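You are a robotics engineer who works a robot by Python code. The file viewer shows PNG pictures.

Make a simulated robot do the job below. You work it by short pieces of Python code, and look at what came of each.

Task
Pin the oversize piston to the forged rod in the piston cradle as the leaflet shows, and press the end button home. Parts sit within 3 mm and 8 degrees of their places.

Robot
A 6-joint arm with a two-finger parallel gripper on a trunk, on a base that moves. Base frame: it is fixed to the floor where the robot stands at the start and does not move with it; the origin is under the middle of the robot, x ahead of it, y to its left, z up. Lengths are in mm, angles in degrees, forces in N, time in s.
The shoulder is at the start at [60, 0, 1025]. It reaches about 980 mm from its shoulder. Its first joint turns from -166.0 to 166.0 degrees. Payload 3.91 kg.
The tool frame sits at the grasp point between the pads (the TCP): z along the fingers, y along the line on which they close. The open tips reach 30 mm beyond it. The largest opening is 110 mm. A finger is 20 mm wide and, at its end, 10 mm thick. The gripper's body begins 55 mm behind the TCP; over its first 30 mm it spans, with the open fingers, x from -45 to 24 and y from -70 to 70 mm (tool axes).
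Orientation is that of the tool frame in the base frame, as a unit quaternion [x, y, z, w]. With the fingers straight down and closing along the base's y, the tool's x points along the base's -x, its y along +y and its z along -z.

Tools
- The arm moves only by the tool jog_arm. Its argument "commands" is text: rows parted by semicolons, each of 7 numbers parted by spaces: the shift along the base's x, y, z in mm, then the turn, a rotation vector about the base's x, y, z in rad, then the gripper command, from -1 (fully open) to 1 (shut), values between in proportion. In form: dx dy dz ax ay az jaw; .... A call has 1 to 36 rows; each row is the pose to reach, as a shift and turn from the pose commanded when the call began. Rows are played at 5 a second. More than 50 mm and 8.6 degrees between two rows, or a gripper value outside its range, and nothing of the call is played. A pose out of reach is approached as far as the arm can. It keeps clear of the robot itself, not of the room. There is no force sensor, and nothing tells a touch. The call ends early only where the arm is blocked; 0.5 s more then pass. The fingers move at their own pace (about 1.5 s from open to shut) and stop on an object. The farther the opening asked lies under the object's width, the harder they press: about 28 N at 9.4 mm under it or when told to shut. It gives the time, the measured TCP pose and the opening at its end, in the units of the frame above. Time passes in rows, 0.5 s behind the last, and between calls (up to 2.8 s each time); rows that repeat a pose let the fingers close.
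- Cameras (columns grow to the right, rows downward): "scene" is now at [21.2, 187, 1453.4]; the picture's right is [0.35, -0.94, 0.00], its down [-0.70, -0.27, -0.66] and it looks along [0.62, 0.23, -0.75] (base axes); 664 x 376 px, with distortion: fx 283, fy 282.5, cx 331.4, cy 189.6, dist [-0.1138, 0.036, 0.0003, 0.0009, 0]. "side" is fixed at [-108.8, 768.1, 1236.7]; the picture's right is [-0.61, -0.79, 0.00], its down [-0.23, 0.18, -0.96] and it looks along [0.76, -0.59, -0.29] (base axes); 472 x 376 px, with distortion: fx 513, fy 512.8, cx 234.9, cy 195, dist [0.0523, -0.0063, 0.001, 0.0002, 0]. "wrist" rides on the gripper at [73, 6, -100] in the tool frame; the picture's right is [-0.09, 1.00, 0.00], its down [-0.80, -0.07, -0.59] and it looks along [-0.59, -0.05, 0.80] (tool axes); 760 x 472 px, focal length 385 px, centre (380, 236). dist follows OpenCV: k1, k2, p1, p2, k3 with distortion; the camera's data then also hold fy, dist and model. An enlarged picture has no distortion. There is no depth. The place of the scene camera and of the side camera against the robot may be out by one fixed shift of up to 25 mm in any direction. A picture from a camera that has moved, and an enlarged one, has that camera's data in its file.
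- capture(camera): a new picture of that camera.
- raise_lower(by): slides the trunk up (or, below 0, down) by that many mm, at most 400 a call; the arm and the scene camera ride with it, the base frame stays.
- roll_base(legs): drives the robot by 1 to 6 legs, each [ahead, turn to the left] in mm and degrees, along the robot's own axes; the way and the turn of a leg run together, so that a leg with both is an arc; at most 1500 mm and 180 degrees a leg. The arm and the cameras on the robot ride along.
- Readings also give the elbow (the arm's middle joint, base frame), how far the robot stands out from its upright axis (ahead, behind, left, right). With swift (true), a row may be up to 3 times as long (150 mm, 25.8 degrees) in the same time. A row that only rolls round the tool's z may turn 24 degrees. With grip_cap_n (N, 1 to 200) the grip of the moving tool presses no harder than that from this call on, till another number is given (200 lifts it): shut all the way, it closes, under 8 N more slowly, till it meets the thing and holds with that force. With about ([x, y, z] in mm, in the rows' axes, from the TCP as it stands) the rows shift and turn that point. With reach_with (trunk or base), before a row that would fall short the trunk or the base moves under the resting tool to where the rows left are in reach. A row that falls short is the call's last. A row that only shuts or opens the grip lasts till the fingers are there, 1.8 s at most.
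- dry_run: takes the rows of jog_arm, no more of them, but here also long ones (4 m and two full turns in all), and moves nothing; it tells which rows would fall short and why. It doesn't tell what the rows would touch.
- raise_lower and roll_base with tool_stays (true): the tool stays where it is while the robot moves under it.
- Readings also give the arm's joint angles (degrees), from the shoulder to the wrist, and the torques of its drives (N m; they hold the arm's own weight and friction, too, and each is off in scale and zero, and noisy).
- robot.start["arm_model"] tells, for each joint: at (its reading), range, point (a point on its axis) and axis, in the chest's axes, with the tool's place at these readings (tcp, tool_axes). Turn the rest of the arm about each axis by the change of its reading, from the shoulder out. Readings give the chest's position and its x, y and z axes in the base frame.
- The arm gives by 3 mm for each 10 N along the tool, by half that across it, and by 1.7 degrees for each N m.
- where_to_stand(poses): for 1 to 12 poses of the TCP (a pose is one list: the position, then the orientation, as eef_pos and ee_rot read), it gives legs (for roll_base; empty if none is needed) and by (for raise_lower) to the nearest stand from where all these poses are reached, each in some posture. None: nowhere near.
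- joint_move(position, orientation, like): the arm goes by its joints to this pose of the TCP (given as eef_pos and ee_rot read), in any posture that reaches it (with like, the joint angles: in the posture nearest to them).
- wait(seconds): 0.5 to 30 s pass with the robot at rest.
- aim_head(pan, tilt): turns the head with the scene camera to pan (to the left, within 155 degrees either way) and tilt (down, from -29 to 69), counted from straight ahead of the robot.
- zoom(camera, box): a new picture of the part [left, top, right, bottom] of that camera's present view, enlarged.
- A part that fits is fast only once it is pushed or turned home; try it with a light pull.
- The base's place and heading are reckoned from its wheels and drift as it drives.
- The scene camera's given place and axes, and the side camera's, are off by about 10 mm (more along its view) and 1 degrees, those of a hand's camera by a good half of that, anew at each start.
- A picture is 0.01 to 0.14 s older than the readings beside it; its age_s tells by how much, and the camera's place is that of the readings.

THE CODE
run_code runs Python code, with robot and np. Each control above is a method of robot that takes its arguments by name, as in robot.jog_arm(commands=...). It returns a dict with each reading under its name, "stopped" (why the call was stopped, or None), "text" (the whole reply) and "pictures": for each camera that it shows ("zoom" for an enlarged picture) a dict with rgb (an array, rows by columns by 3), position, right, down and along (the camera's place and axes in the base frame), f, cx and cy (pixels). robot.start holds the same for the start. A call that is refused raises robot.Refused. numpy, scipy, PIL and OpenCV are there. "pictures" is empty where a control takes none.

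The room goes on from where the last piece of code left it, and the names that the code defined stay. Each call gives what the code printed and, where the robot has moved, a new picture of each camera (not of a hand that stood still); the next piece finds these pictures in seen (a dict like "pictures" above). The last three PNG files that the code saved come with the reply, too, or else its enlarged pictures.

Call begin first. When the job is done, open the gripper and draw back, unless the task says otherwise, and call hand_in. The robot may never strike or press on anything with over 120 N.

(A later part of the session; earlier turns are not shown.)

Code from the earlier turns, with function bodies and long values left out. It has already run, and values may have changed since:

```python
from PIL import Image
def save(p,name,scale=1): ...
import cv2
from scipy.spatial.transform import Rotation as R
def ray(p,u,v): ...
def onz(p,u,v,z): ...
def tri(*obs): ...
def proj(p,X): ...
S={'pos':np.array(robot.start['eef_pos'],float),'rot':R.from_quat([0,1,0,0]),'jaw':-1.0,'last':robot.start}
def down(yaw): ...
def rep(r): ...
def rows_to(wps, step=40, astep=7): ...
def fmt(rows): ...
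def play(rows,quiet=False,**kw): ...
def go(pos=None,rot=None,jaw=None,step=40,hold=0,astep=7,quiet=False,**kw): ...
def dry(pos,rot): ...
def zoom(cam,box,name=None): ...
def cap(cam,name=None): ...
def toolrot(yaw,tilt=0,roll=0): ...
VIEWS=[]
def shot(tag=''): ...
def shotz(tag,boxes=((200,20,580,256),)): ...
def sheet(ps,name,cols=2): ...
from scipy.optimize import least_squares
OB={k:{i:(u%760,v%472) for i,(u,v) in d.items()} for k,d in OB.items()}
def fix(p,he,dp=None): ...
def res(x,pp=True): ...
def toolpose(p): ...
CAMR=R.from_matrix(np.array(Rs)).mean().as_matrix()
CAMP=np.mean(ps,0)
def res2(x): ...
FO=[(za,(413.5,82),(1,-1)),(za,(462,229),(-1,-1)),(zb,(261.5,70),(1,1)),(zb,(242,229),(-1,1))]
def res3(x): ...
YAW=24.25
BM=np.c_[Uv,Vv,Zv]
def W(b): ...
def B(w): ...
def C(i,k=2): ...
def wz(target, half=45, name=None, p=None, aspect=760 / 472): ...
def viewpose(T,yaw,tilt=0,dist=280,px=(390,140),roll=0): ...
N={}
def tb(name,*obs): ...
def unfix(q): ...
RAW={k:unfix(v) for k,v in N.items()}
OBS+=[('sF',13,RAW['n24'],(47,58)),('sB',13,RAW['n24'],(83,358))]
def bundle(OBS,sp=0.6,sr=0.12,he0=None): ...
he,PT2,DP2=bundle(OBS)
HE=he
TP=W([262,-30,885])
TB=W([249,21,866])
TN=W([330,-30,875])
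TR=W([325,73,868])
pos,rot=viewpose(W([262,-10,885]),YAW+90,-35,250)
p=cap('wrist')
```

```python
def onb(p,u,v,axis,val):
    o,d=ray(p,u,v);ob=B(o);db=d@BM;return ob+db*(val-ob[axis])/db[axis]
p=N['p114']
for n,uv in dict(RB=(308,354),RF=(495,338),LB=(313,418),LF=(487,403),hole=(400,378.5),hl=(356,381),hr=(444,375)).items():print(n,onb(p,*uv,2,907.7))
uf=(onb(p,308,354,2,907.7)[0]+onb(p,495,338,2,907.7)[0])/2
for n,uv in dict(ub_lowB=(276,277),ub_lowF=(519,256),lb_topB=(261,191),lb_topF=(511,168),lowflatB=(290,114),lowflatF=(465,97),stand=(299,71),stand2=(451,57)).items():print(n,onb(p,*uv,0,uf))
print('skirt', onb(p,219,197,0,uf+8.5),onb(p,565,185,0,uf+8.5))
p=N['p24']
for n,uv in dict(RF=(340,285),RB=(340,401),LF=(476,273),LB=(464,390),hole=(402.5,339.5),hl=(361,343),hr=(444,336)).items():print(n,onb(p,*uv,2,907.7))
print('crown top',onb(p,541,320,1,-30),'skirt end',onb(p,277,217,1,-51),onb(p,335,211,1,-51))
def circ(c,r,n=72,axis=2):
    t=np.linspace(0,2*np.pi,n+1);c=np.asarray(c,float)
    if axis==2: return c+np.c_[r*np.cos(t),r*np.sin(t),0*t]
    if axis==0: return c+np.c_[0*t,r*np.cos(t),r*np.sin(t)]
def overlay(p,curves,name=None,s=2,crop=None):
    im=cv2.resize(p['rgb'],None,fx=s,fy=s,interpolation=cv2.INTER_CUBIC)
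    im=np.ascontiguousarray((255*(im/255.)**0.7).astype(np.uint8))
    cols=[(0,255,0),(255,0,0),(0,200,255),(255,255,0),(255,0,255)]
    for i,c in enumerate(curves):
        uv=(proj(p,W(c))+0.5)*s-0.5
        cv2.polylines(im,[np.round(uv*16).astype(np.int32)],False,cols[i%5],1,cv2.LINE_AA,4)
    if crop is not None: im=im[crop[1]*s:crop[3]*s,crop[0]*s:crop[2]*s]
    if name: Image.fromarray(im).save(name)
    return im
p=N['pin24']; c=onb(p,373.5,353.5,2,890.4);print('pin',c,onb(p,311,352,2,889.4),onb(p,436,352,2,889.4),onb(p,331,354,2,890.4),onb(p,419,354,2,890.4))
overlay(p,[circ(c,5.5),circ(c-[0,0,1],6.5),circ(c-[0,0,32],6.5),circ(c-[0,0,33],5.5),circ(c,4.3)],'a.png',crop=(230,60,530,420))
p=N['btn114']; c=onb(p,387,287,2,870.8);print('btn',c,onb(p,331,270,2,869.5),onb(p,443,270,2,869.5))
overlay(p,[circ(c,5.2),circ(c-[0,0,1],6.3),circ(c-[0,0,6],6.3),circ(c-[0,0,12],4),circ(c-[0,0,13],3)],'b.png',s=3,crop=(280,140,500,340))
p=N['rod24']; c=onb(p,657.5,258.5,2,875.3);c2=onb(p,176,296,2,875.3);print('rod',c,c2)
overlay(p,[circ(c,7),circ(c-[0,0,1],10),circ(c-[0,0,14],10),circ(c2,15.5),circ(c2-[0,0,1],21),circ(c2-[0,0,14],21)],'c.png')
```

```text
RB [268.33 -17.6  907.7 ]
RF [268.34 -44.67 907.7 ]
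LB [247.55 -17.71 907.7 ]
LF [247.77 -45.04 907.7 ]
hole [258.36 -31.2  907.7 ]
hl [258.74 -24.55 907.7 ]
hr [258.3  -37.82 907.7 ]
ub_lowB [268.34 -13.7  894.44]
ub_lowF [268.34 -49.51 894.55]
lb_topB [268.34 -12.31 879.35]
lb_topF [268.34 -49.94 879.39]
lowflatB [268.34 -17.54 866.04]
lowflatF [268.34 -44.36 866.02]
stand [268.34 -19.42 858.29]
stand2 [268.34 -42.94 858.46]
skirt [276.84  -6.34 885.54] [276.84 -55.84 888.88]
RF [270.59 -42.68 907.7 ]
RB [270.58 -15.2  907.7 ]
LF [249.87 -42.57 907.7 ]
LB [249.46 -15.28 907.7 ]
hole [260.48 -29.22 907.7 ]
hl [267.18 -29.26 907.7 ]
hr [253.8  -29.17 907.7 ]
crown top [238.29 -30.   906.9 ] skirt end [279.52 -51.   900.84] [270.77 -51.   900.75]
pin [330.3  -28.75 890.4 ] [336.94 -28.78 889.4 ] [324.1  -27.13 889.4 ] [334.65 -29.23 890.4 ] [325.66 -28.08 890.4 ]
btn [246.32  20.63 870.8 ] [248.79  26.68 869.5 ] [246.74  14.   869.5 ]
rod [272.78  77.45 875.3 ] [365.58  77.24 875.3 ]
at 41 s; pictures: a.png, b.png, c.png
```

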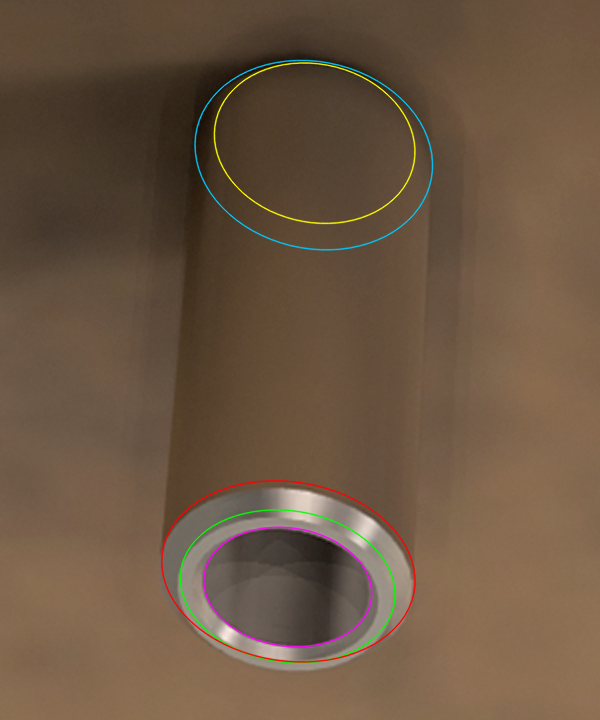

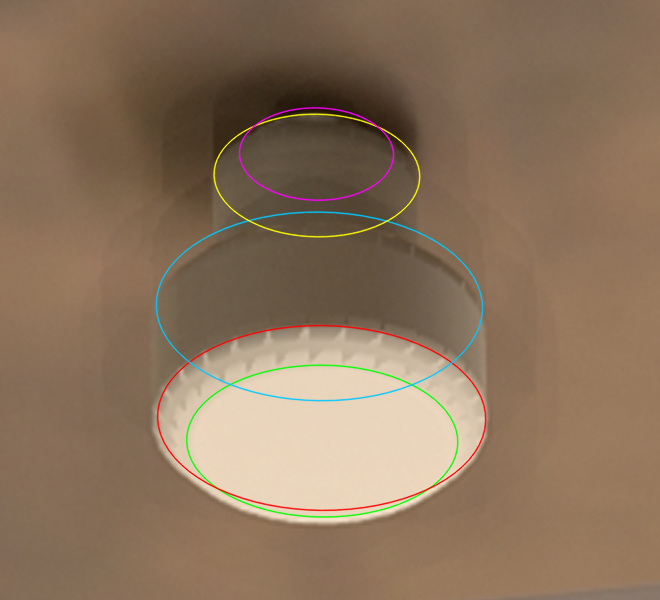

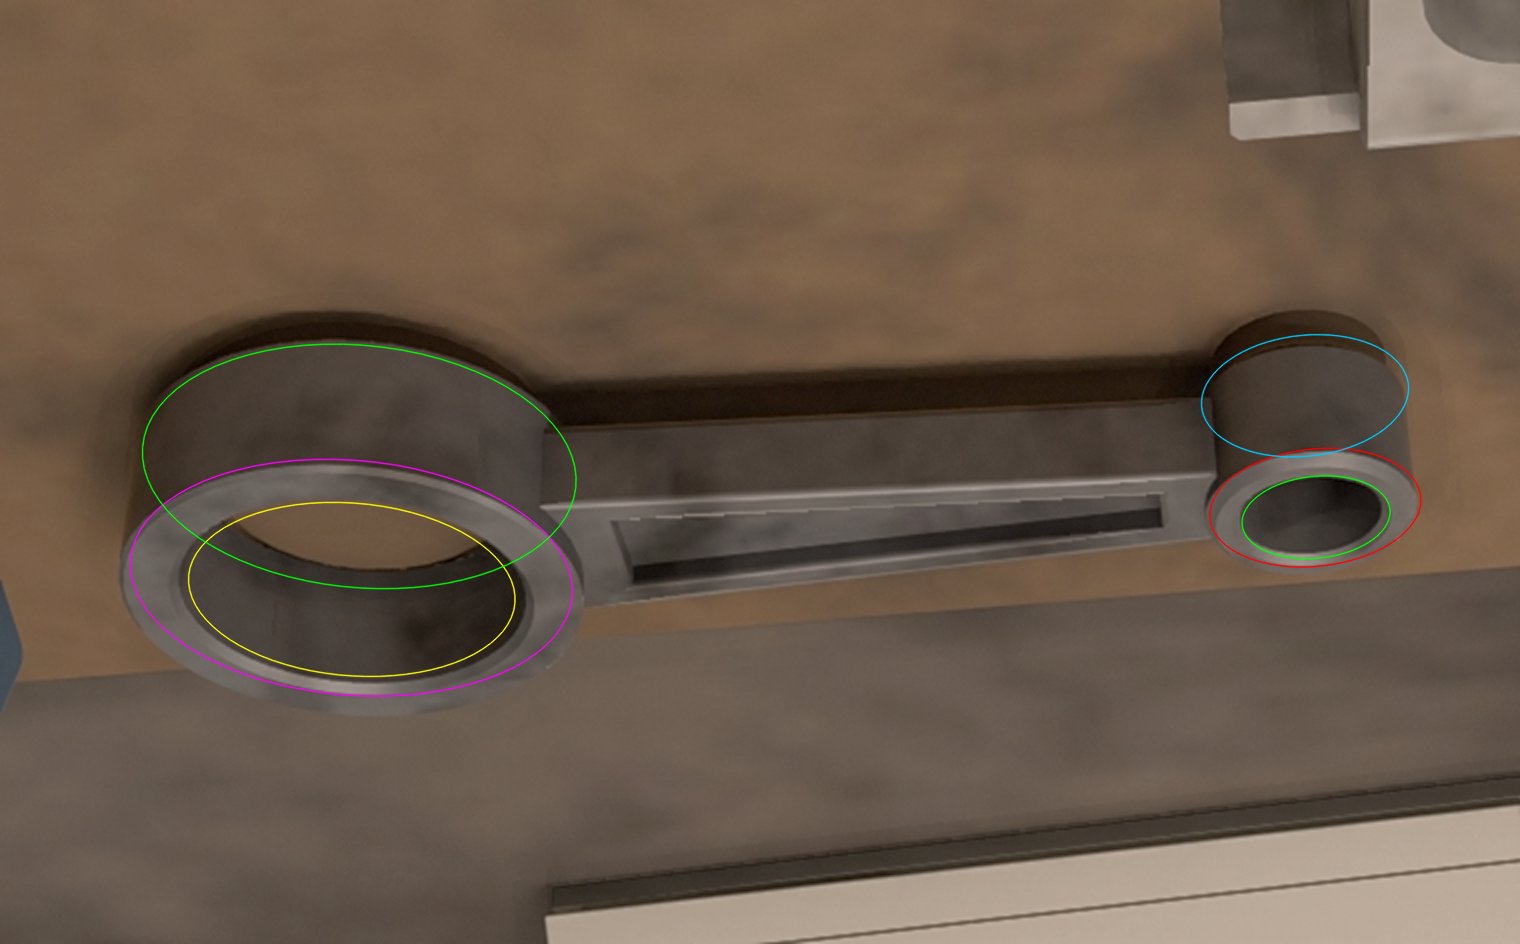

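```python
for k in ('p24','pin24','rod24','p114','btn114','rod114'): RAW[k]=unfix(N[k])
OBS+=[('hole',14,RAW['p24'],(402.5,339.5)),('pin',14,RAW['pin24'],(374,356)),('small',14,RAW['rod24'],(656,258.5)),('big',14,RAW['rod24'],(177,297)),
 ('hole',15,RAW['p114'],(400,378.5)),('btn',15,RAW['btn114'],(387,287)),('small',15,RAW['rod114'],(442.5,373)),
 ('fRB',15,RAW['p114'],(308,354)),('fRF',15,RAW['p114'],(495,338)),('fLB',15,RAW['p114'],(313,418)),('fLF',15,RAW['p114'],(487,403)),
 ('fRF',14,RAW['p24'],(340,285)),('fRB',14,RAW['p24'],(340,401)),('fLF',14,RAW['p24'],(476,273)),('fLB',14,RAW['p24'],(464,390))]
for n,p0,p5,p2 in [('RF',(477,110),(1029,213),(507,817)),('LF',(543,104),(1016,149),(507,868)),('LB',(546,191),(1110,139),(430,874)),('RB',(481,197),(1115,202),(428,822))]:
    OBS+=[('f'+n,0,VIEWS[0]['z'][2],p0),('f'+n,5,VIEWS[5]['z'][2],(p5[0]-760,p5[1])),('f'+n,2,VIEWS[2]['z'][2],(p2[0],p2[1]-472))]
for n,pc,p8,p6 in [('bedLF',(601,103),(310,108),(289,310)),('rFo',(592,121),(302,111),(290,319)),('rFi',(594,137),(303,124),(303,318)),('rBi',(643,311),(320,265),(428,306)),('rBo',(644,324),(322,277),(441,305))]:
    OBS+=[(n,13,RAW['b24'],pc),(n,8,VIEWS[8]['z'][2],p8),(n,6,VIEWS[6]['z'][2],p6)]
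he,PT2,DP2=bundle(OBS)
for k,v in DP2.items():print(k,v)
for k,v in PT2.items():print(k,B(v))
HE=he;PT=PT2;DP=np.array([DP2[i] for i in range(12)])
CAMP2=CAMP+CAMR@HE[:3];CAMR2=CAMR@R.from_rotvec(np.radians(HE[3:])).as_matrix()
for k,i in dict(n114=12,n24=13,b24=13,p24=14,pin24=14,rod24=14,p114=15,btn114=15,rod114=15).items(): N[k]=fix(RAW[k],HE,DP2[i])
c=N['b24']
print('bed floor at back rail',onb(c,641,303,1,23.3),onb(c,240,337,1,23.3),'rail top',onb(c,643,311,1,23.3),onb(c,232,346,1,23.3))
print('bed front face',onb(c,606,49,1,-28.3),onb(c,601,103,1,-28.3),onb(c,91,157,1,-28.3))
p=N['p114'];uf=B(PT['fRB'])[0]/2+B(PT['fRF'])[0]/2
for n,uv in dict(top=(308,354),ub_lowB=(276,277),ub_lowF=(519,256),lb_topB=(261,191),lb_topF=(511,168),lowflatB=(290,114),lowflatF=(465,97),stand=(299,71),stand2=(451,57)).items():print(n,onb(p,*uv,0,uf))
p=N['rod24'];sm=B(PT['small']);bg=B(PT['big'])
print('small side',onb(p,655,173,1,sm[1]-9.7),onb(p,657,226,1,sm[1]-9.7),'stand',onb(p,654,156,1,sm[1]-9))
print('big side',onb(p,168,171,1,bg[1]-22),onb(p,166,232,1,bg[1]-22),'stand',onb(p,168,156,1,bg[1]-21))
for uv in((271,253),(607,236),(292,303),(603,270)): print('shank',onb(p,*uv,2,sm[2]-2))
print(onb(p,272,214,1,bg[1]-10),onb(p,271,253,1,bg[1]-10),onb(p,606,199,1,bg[1]-5.5),onb(p,607,236,1,bg[1]-5.5))
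```

```text
he [ -0.8    1.93 -19.81   0.08  -0.96   0.33   9.7   55.1   29.95] sd [0.4  0.49 0.77 0.11 0.12 0.09 0.13 0.19 0.52 0.38 0.43 0.99] cost 129.48824246932193 dof 196
0 [-0.21 -0.01  0.68  0.02 -0.05  0.08]
1 [ 0.38 -0.67  0.21 -0.03 -0.11  0.02]
2 [ 0.18  0.35 -1.27  0.08 -0.03 -0.03]
3 [-0.17  0.35  0.66 -0.06 -0.06  0.12]
4 [-0.27 -0.21  0.54 -0.04 -0.04 -0.03]
5 [-0.73 -0.33  0.05 -0.06 -0.   -0.06]
6 [ 0.19 -0.12  0.14 -0.03 -0.09 -0.04]
7 [ 0.42 -0.15  0.05  0.   -0.09 -0.03]
8 [ 0.1   0.4  -0.18  0.03 -0.02  0.11]
9 [-0.03 -0.48 -0.42 -0.11  0.07  0.02]
10 [ 0.   -0.13  0.32  0.01  0.   -0.06]
11 [-0.49 -0.   -0.14 -0.01  0.08  0.05]
12 [ 0.49 -0.51 -0.25 -0.07 -0.09  0.  ]
13 [-0.68  0.99  0.48  0.14  0.09  0.06]
14 [ 0.6   0.33 -0.37  0.    0.23 -0.14]
15 [ 0.22  0.19 -0.5  -0.06 -0.02 -0.09]
BbinR [ -8.82  15.55 870.99]
BinL [-20.07  25.61 887.42]
BinR [ -8.74  25.03 887.56]
BoutR [ -8.87  32.14 887.1 ]
FinL [-20.1  -25.72 887.78]
FinR [ -8.9  -25.51 887.14]
FoutL [-20.18 -32.67 887.18]
FoutR [ -8.69 -32.44 886.93]
bedLF [ 61.71 -28.31 886.37]
big [364.74  72.53 876.44]
btn [249.21  20.89 871.67]
fLB [250.24 -16.97 908.32]
fLF [250.5  -43.78 908.34]
fRB [270.46 -17.14 907.98]
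fRF [270.59 -43.71 908.12]
hole [260.91 -30.34 908.11]
pLB [ -9.26  11.46 874.59]
pLF [ -9.35 -11.63 874.15]
pRB [  9.95  11.42 874.12]
pRF [  9.8  -11.81 874.14]
pin [329.93 -30.08 890.94]
rBi [ 63.54  23.12 890.28]
rBo [ 63.76  27.66 889.95]
rFi [ 64.06 -23.43 889.3 ]
rFo [ 63.56 -27.74 890.21]
ring [394.11 -30.39 870.09]
sB [ 34.82  29.56 871.27]
sF [ 34.83 -29.82 871.24]
small [273.55  73.1  876.58]
wBR [-24.48  21.03 889.35]
wFL [-30.98 -21.6  889.11]
wFR [-24.5  -21.65 889.21]
wcB [-21.48  21.24 884.03]
wcF [-21.34 -21.76 884.36]
bed floor at back rail [ 63.81  23.3  887.94] [153.79  23.3  887.8 ] rail top [ 63.3   23.3  890.28] [155.06  23.3  890.24]
bed front face [ 61.6  -28.3  870.83] [ 61.8  -28.3  886.18] [157.49 -28.3  887.24]
top [270.52 -16.95 908.08]
ub_lowB [270.52 -13.1  894.94]
ub_lowF [270.52 -48.51 895.1 ]
lb_topB [270.52 -11.72 879.99]
lb_topF [270.52 -48.93 880.1 ]
lowflatB [270.52 -16.9  866.82]
lowflatF [270.52 -43.42 866.84]
stand [270.52 -18.76 859.14]
stand2 [270.52 -42.02 859.36]
small side [272.72  63.4  864.26] [273.28  63.4  876.14] stand [272.57  64.1  859.82]
big side [361.03  50.53 863.99] [360.55  50.53 877.54] stand [361.56  51.53 859.77]
shank [344.57  63.94 874.58]
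shank [282.44  67.5  874.58]
shank [344.19  81.29 874.58]
shank [283.67  78.68 874.58]
[344.32  62.53 866.77] [344.23  62.53 875.56] [282.09  67.03 866.56] [282.44  67.03 874.9 ]
at 41 s; pictures: none, as the robot has not moved
```

```python
d=np.array([np.array(v['cmd'][0])-toolpose(v)[0] for v in VIEWS]);print(d.mean(0),d.std(0))
S['pos']=S['pos']-d.mean(0)
def jw(w): return 1-w/55.
def gob(b,rot=None,jaw=None,**kw):
    q=kw.pop('quiet',False)
    r=go(W(b),rot,jaw,quiet=True,**kw)
    if not q:
        m=R.from_quat(r['ee_rot']);print('t',r['clock'],'B meas',B(r['eef_pos']),'cmd',B(S['pos']),'roterr(B)',np.degrees((m*S['rot'].inv()).as_rotvec())@BM,'w',r['grip_width'],'stop',r['stopped'])
    return r
R114=toolrot(YAW+90);R24=toolrot(YAW);Rm66=toolrot(YAW-90)
gob([300,-20,1000],R114,quiet=True)
gob([262,-30.3,955],R114,jw(72),hold=4)
def piston_wire(h):
    h=np.array(h,float)
    return [circ(h,6.7),h+np.array([[-10.3,-13.4,0],[10,-13.4,0],[10,13.4,0],[-10.3,13.4,0],[-10.3,-13.4,0]]),circ(h+[19,0,-20.7],25,axis=0),circ(h+[-21,0,-20.7],25,axis=0)]
p=wz(W([262,-30,895]),38);overlay(p,piston_wire([260.7,-30.3,908.1]),'a.png')
```

```text
[-0.72  1.57  0.76] [0.84 0.79 0.63]
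t 43.3 B meas [262.34 -33.43 956.8 ] cmd [262.  -30.3 955. ] roterr(B) [ 0.19  0.12 -0.17] w 71.9 stop None
at 43 s; pictures: scene, wrist, side, a.png
```

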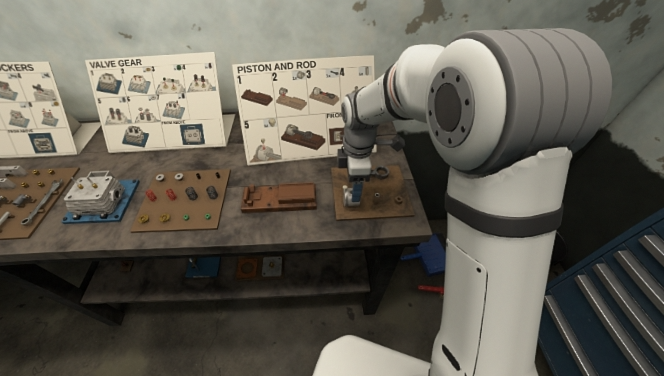

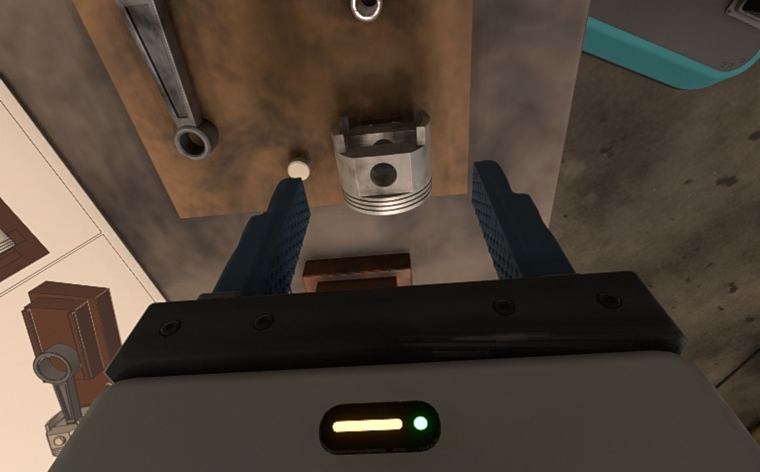

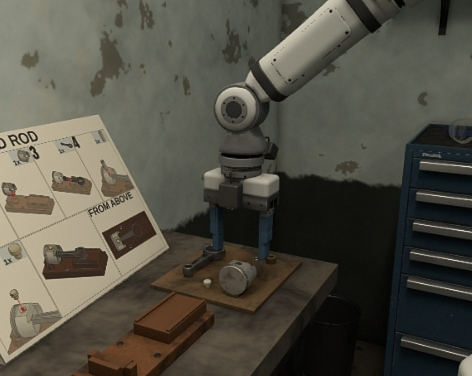

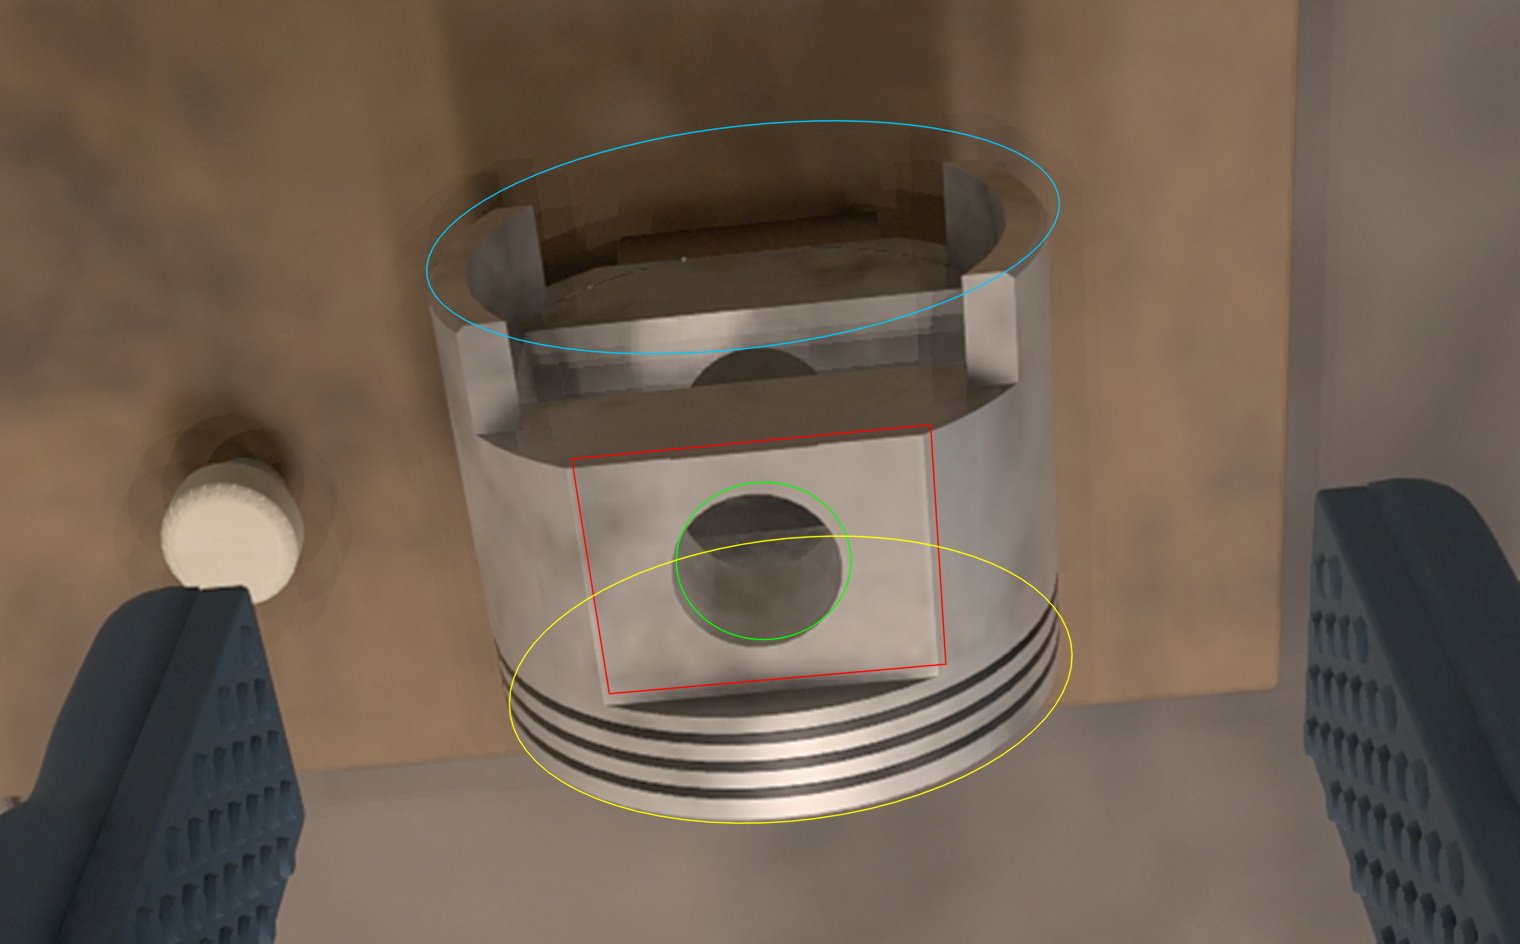

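```python
print(S['last']['text'])
print(B(toolpose(unfix(p))[0]))
r=robot.wait(seconds=1);print(r['text'],B(r['eef_pos']))
r=robot.capture(camera='wrist');print(r['text']);print(B(toolpose(r['pictures']['wrist'])[0]))
```

```text
clock: 43.3
eef_pos: [491.9, 276.0, 956.8]
ee_rot: [0.839, -0.544, 0.0, -0.002]
grip_width: 71.9
joint angles: [-32.5, 25.3, 0.0, 104.8, 0.1, 49.8, -81.5]
joint torques: [-0.18, -17.0, 1.06, -9.5, 0.05, -0.04, -0.04]
elbow: [233.9, 110.0, 1370.4]
joints allow a turn about the tool's z of: [250.0, -90.0]
trunk travel left (down, up): [-450.0, 160.0]
robot x, y, heading: [0.7, 1.2, 0.0]
stands out: [553.0, 260.0, 332.0, 263.0]
chest position: [0.8, -0.8, 1024.3]
chest axes: [[1.0, 0.0, -0.0001], [0.0, 1.0, 0.0], [0.0001, 0.0, 1.0]]
head pan, tilt: [20.7, 48.8]
[262.19 -32.22 956.56]
clock: 44.3
eef_pos: [492.0, 276.2, 956.5]
ee_rot: [0.839, -0.544, 0.0, -0.002]
grip_width: 71.9
joint angles: [-32.6, 25.3, 0.0, 104.8, 0.1, 49.8, -81.5]
joint torques: [-0.03, -17.61, 1.0, -9.14, 0.0, 0.0, -0.04]
elbow: [232.1, 109.6, 1369.4]
trunk travel left (down, up): [-450.0, 160.0]
robot x, y, heading: [0.7, 1.2, 0.0]
stands out: [553.0, 260.0, 332.0, 263.0]
chest position: [0.8, -0.7, 1024.3]
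chest axes: [[1.0, 0.0, -0.0001], [0.0, 1.0, -0.0001], [0.0001, 0.0001, 1.0]]
head pan, tilt: [20.7, 48.8] [262.2  -33.25 956.5 ]
taken
[262.13 -32.1  956.27]
at 44 s; pictures: scene, wrist, side
```

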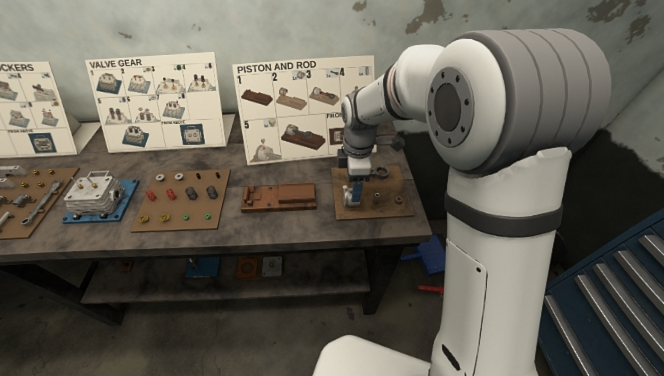

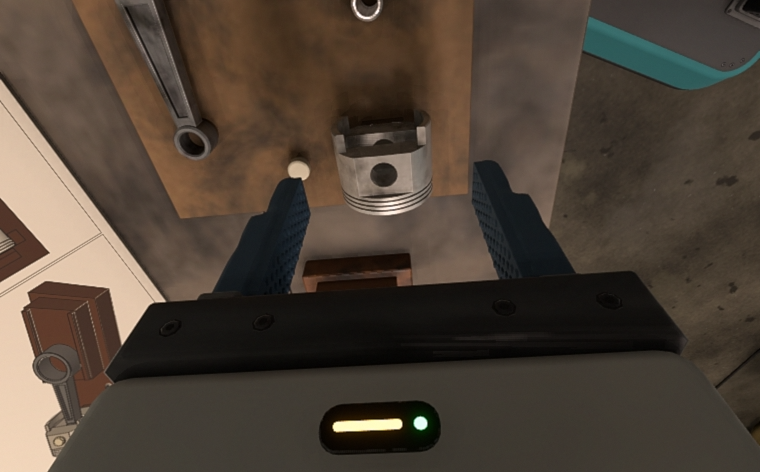

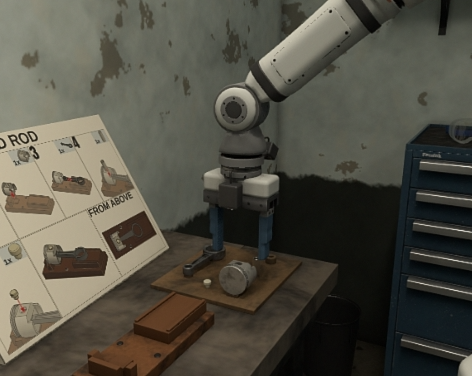

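```python
from scipy.ndimage import map_coordinates,gaussian_filter
def edgefit(p,curves,dof=(0,1),rng=(10,4,2.5),sign=None,sig=1.0,x0=None,verbose=True):
    # curves: list of polylines in B; fit a translation along the axes dof
    g=gaussian_filter(np.log(p['rgb'].astype(float).mean(2)+8),sig)
    pts=[];tans=[];sg=[]
    for k,c in enumerate(curves):
        c=np.asarray(c,float)
        for a,b in zip(c[:-1],c[1:]):
            n=max(1,int(np.linalg.norm(b-a)/0.6))
            for i in range(n): pts.append(a+(b-a)*(i+.5)/n);tans.append((b-a)/np.linalg.norm(b-a));sg.append(0 if sign is None else sign[k])
    pts=np.array(pts);tans=np.array(tans);sg=np.array(sg);x=np.zeros(3) if x0 is None else np.array(x0,float)
    for rg in rng:
        uv=proj(p,W(pts+x));t=proj(p,W(pts+x+tans*.1))-uv;t/=np.linalg.norm(t,axis=1)[:,None];nn=np.c_[-t[:,1],t[:,0]]
        s=np.arange(-rg-1,rg+1.01,.25)
        prof=map_coordinates(g,[uv[:,1:2]+nn[:,1:2]*s,uv[:,0:1]+nn[:,0:1]*s],order=1,mode='nearest')
        gr=np.gradient(prof,axis=1);gr=np.where(sg[:,None]==0,np.abs(gr),gr*sg[:,None]);k=gr[:,2:-2].argmax(1)+2;st=gr[np.arange(len(k)),k];off=s[k]
        J=np.array([((proj(p,W(pts+x+np.eye(3)[a]*.1))-uv)*nn).sum(1)/.1 for a in dof]).T
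        w0=np.clip(st/np.median(st),0,1)*((uv[:,0]>2)&(uv[:,0]<757)&(uv[:,1]>2)&(uv[:,1]<469));w=w0.copy()
        for it in range(12):
            dx=np.linalg.lstsq(J*w[:,None],off*w,rcond=None)[0];e=off-J@dx;w=w0/np.sqrt(1+(e/1.0)**2)
        x[list(dof)]+=dx
    if verbose:print('shift',x,'median resid px',np.median(np.abs(e)).round(2))
    return x
def tcpB(p): return B(toolpose(unfix(p))[0])
gob([262,-28.3,930],hold=2)
p=wz(W([262,-30,895]),38);wire=piston_wire([260.7,-30.3,908.1])
x=edgefit(p,wire[:2],rng=(12,4,2));print('tcp by picture',tcpB(p)-x,'by reading',tcpB(p))
overlay(p,[c+x for c in wire],'a.png')
```

```text
t 45.0 B meas [261.54 -29.12 930.5 ] cmd [262.  -28.3 930. ] roterr(B) [ 0.19  0.12 -0.17] w 71.9 stop None
shift [-1.88 -0.82  0.  ] median resid px 0.74
tcp by picture [261.84 -29.32 931.28] by reading [259.96 -30.14 931.28]
at 45 s; pictures: scene, wrist, side, a.png
```

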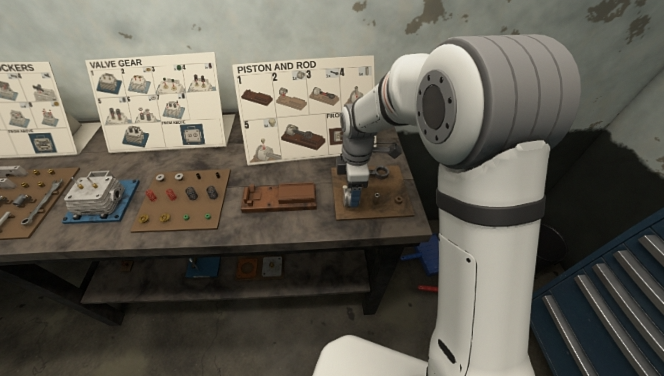

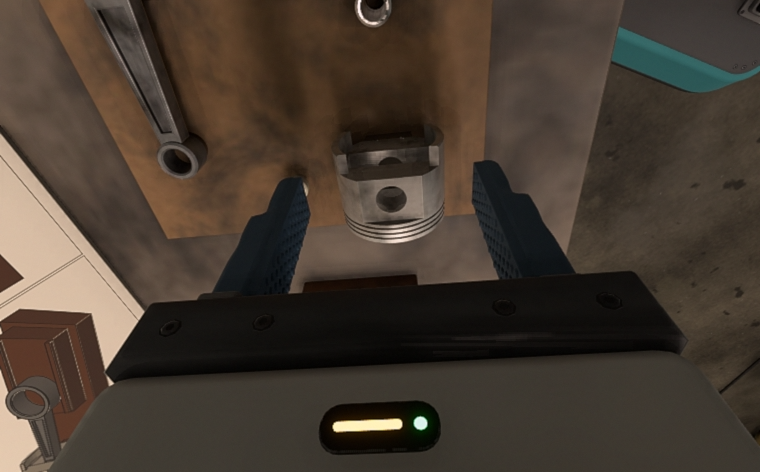

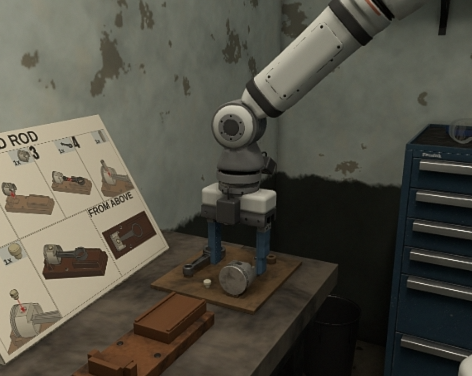

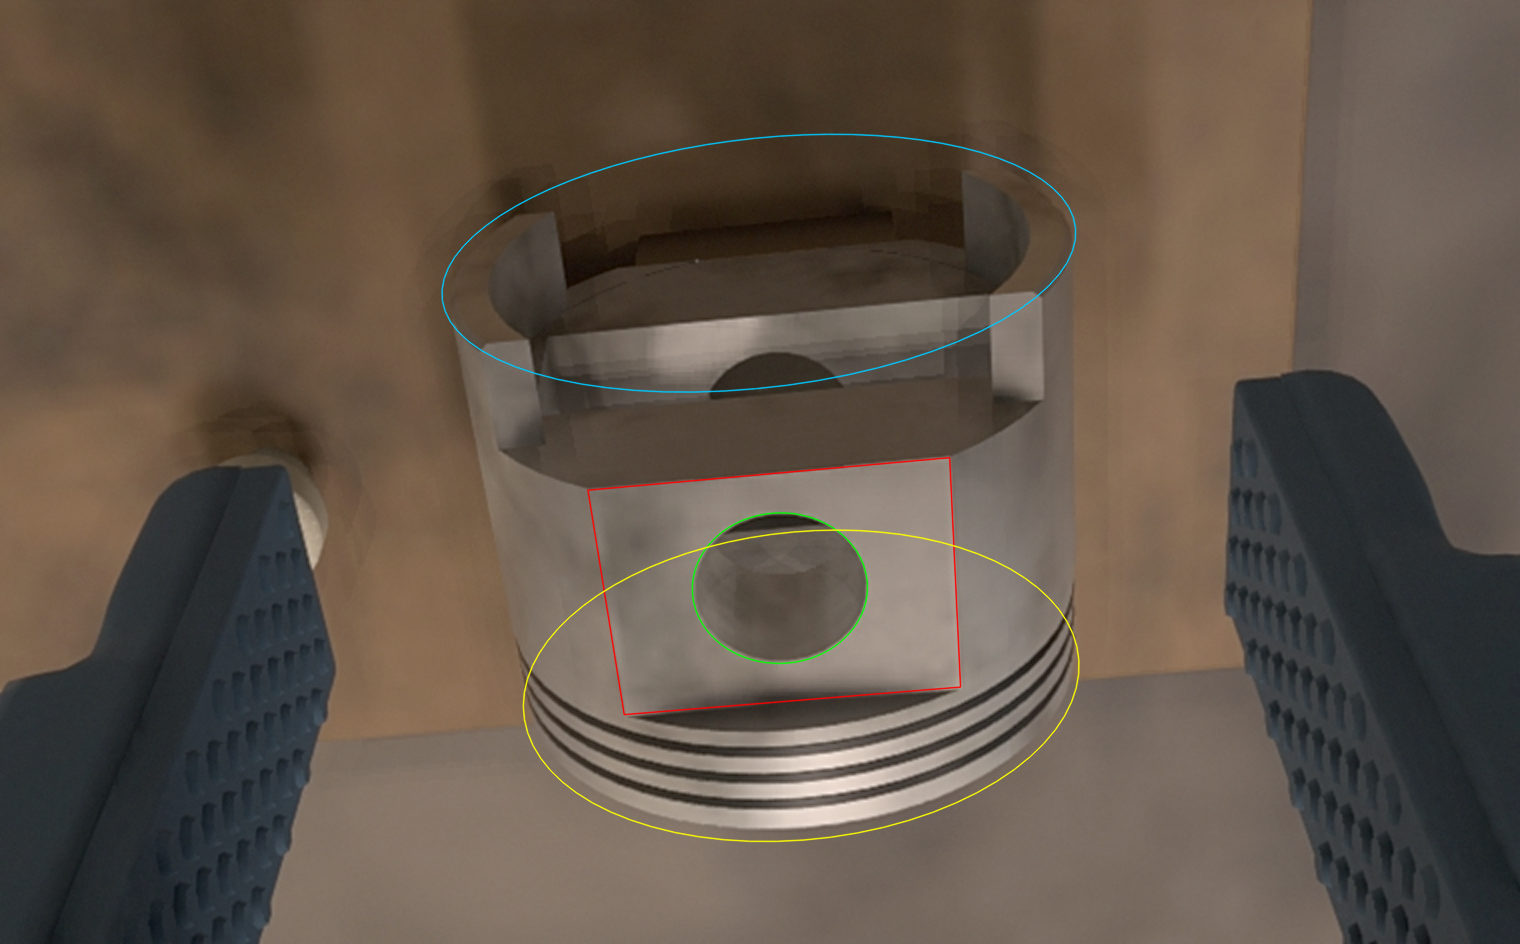

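```python
gob([264.8,-29.4,909.3],step=15,hold=2)
p=wz(W([262,-30,895]),38)
x=edgefit(p,wire[:2],rng=(16,4,2));print('tcp by picture',tcpB(p)-x,'by reading',tcpB(p))
go(jaw=jw(56),hold=3,quiet=True)
gob(B(S['pos']),jaw=1,hold=5,grip_cap_n=30)
p=wz(W([262,-30,895]),38)
x=edgefit(p,wire[:2],rng=(16,4,2));print('tcp by picture',tcpB(p)-x,'by reading',tcpB(p))
overlay(p,[c+x for c in wire],'a.png')
```

```text
t 45.9 B meas [263.56 -30.47 910.9 ] cmd [264.8 -29.4 909.3] roterr(B) [ 0.19  0.12 -0.17] w 71.9 stop None
shift [ 0.38 -0.42  0.  ] median resid px 0.49
tcp by picture [263.65 -30.39 909.05] by reading [264.03 -30.81 909.05]
t 49.1 B meas [263.79 -30.46 910.5 ] cmd [264.8 -29.4 909.3] roterr(B) [0.1  0.06 0.09] w 49.6 stop None
shift [-1.83  0.98  0.  ] median resid px 0.71
tcp by picture [265.39 -30.4  910.42] by reading [263.55 -29.42 910.42]
at 49 s; pictures: scene, wrist, side, a.png
```

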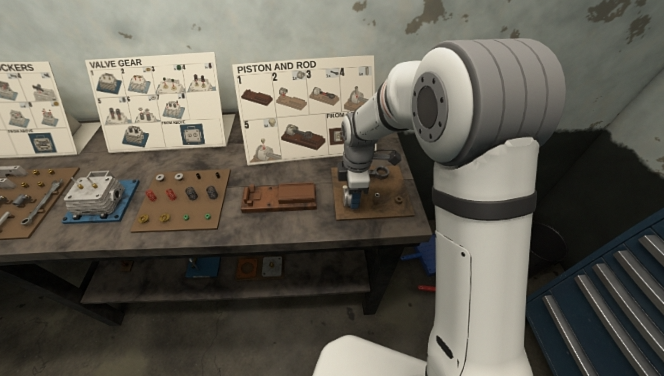

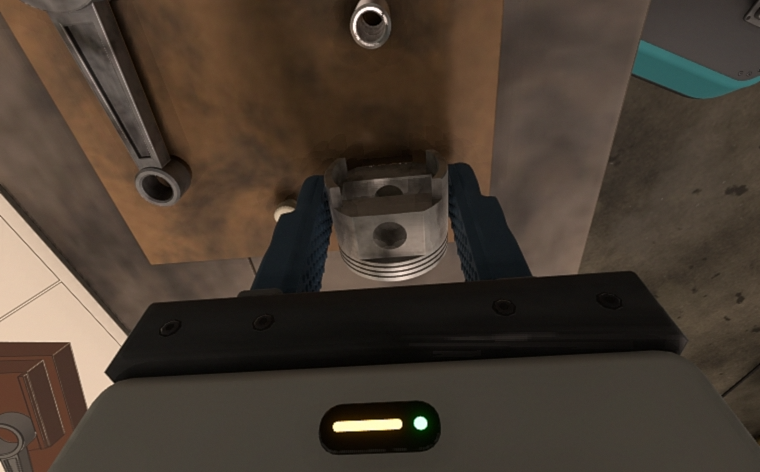

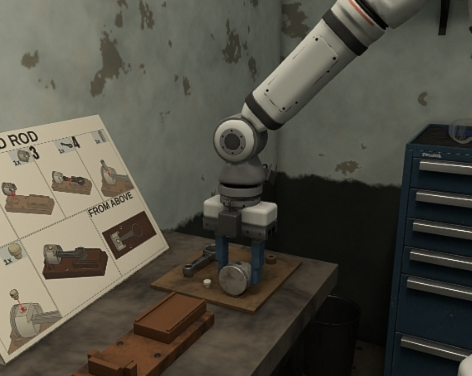

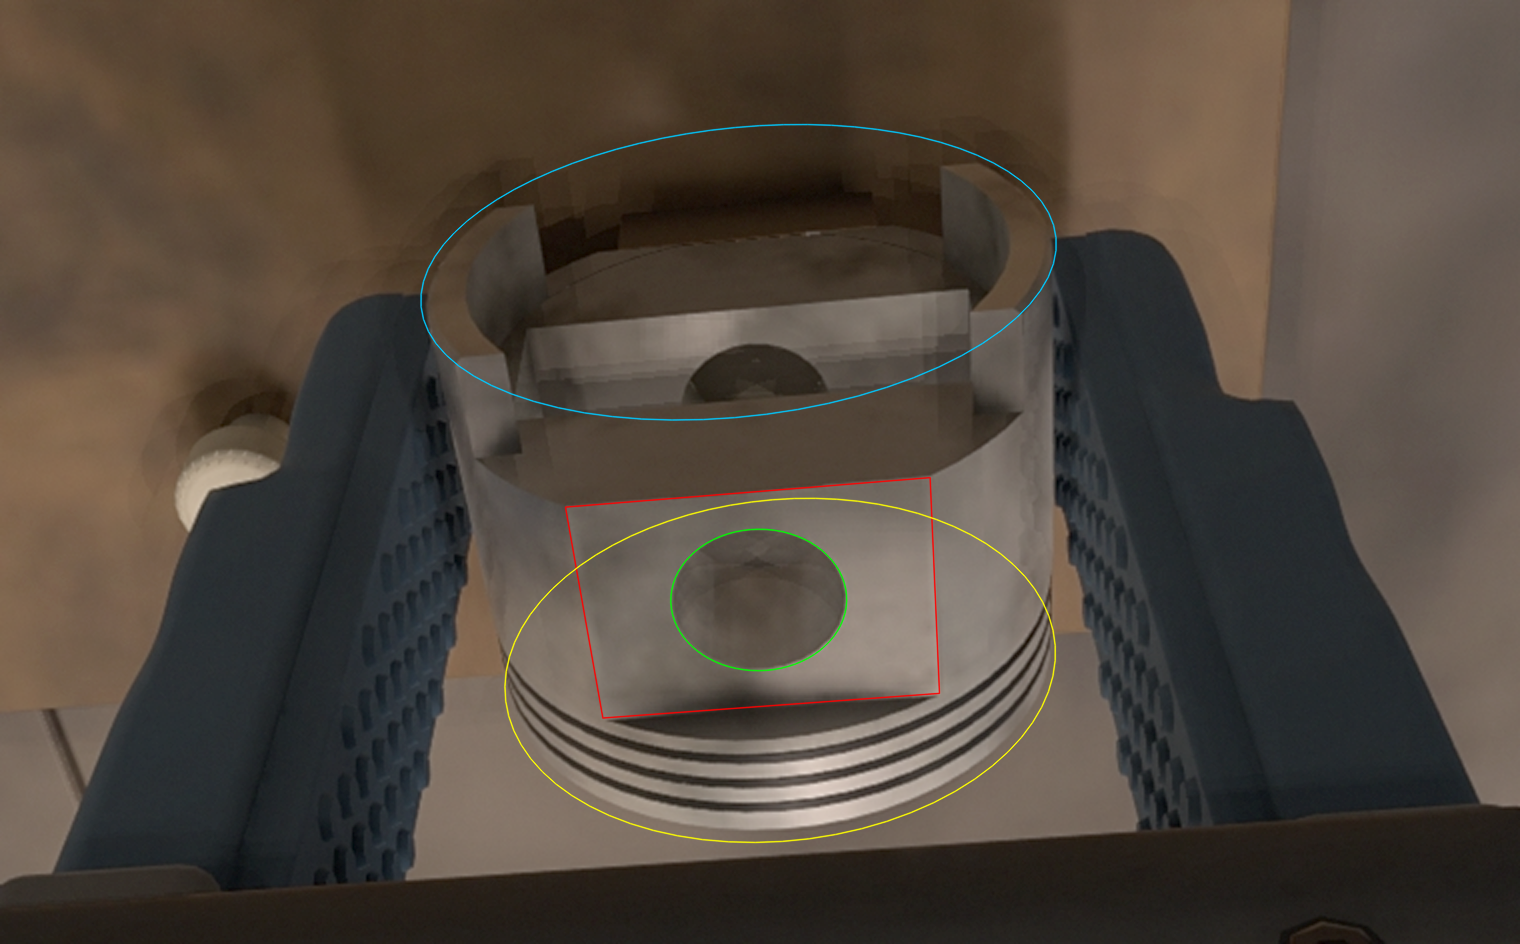

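```python
pg=p;pgx=x.copy()
gob([264.8,-29.4,925],step=6,quiet=True)
gob([264.8,-29.4,975],step=20,quiet=True)
gob([4.3,0.8,975],step=30,quiet=True)
gob([4.3,0.8,950],step=15,hold=3)
def nest_wire():
    L=[np.array([[9.9,-11.7,874.2],[9.9,11.5,874.2],[-9.3,11.5,874.2],[-9.3,-11.7,874.2],[9.9,-11.7,874.2]]),
       circ([34.8,29.6,871.0],4.3),circ([34.8,-29.8,871.0],4.3)]
    for s in(1,-1):
        L.append(np.array([[-8.8,s*25.3,887.3],[-8.8,s*32.3,887.3],[-20.1,s*32.3,887.3],[-20.1,s*25.3,887.3],[-8.8,s*25.3,887.3]])+[0,-.15,0])
    L.append(np.array([[-24.5,-21.6,889.3],[-24.5,21.1,889.3],[-31,21.1,889.3],[-31,-21.6,889.3],[-24.5,-21.6,889.3]]))
    return L
p=wz(W([10,0,890]),55)
overlay(p,nest_wire()+piston_wire(tcpB(p)+[-4.2,0.1,-2])[:2],'a.png')
zoom('side',[60,270,193,376],'b.png')
```

```text
t 54.6 B meas [  3.69   0.61 949.6 ] cmd [  4.3   0.8 950. ] roterr(B) [0.1  0.06 0.09] w 0.1 stop None
at 55 s; pictures: scene, wrist, side, a.png, b.png
```

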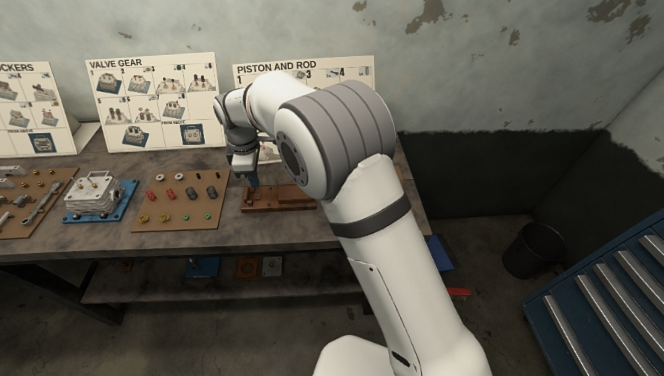

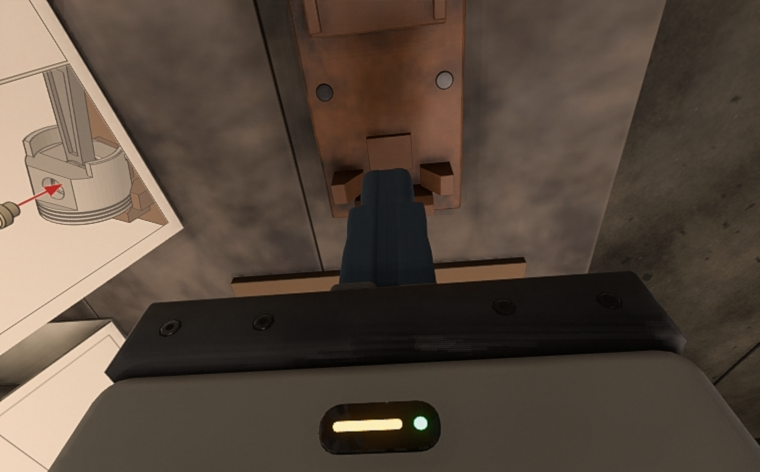

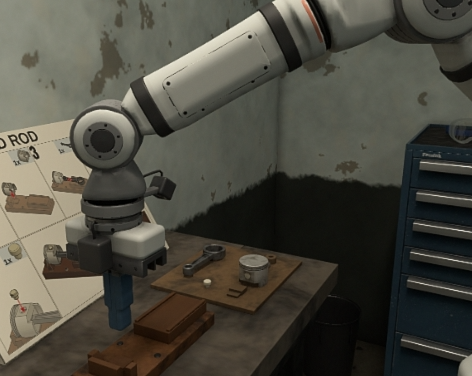

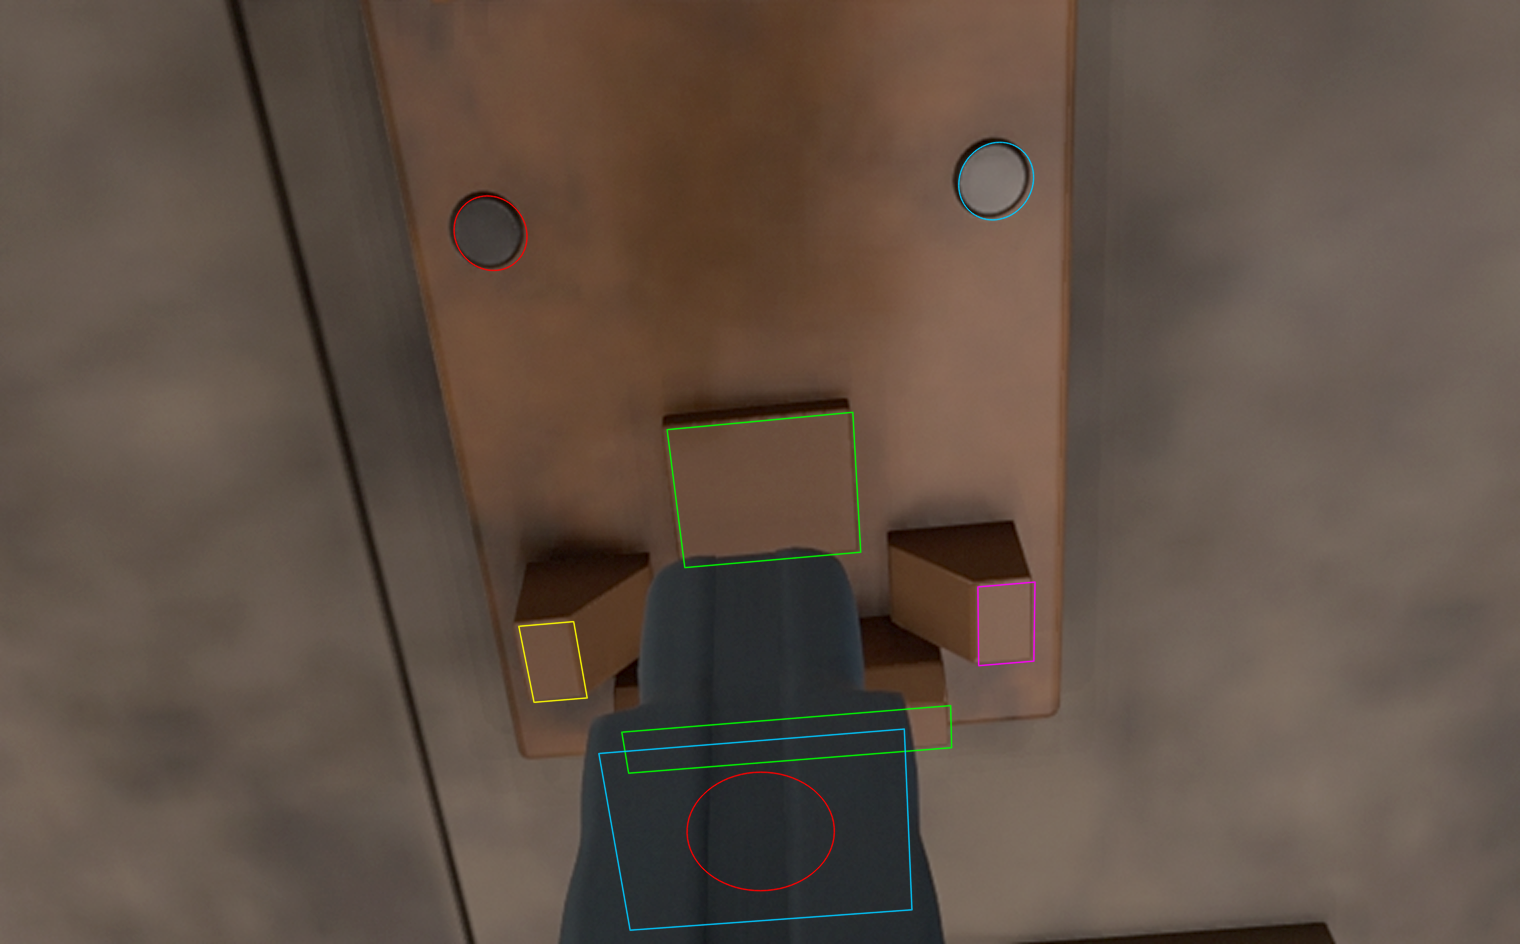

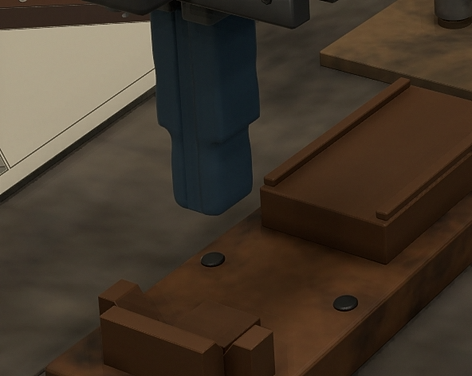

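```python
zoom('side',[190,235,310,320],'a.png')
gob([4.3,0.8,1000],jaw=-1,quiet=True,grip_cap_n=200)
pos,rot=viewpose(W([315,0,870]),YAW,10,290);print(B(pos))
go(pos,rot,hold=3)
p=cap('wrist');M={};M['t1']=wz(W([315,-20,875]),65,'b.png',p)
zoom('scene',[325,160,425,222],'c.png')
```

```text
[ 314.57   -0.65 1023.57]
t 58.9 pos [543.8, 241.6, 1022.1] cmd [ 543.24  241.84 1023.57] rot err [-0.06 -0.04  0.09] w 109.7 stopped None
at 59 s; pictures: scene, wrist, side, a.png, b.png, c.png
```

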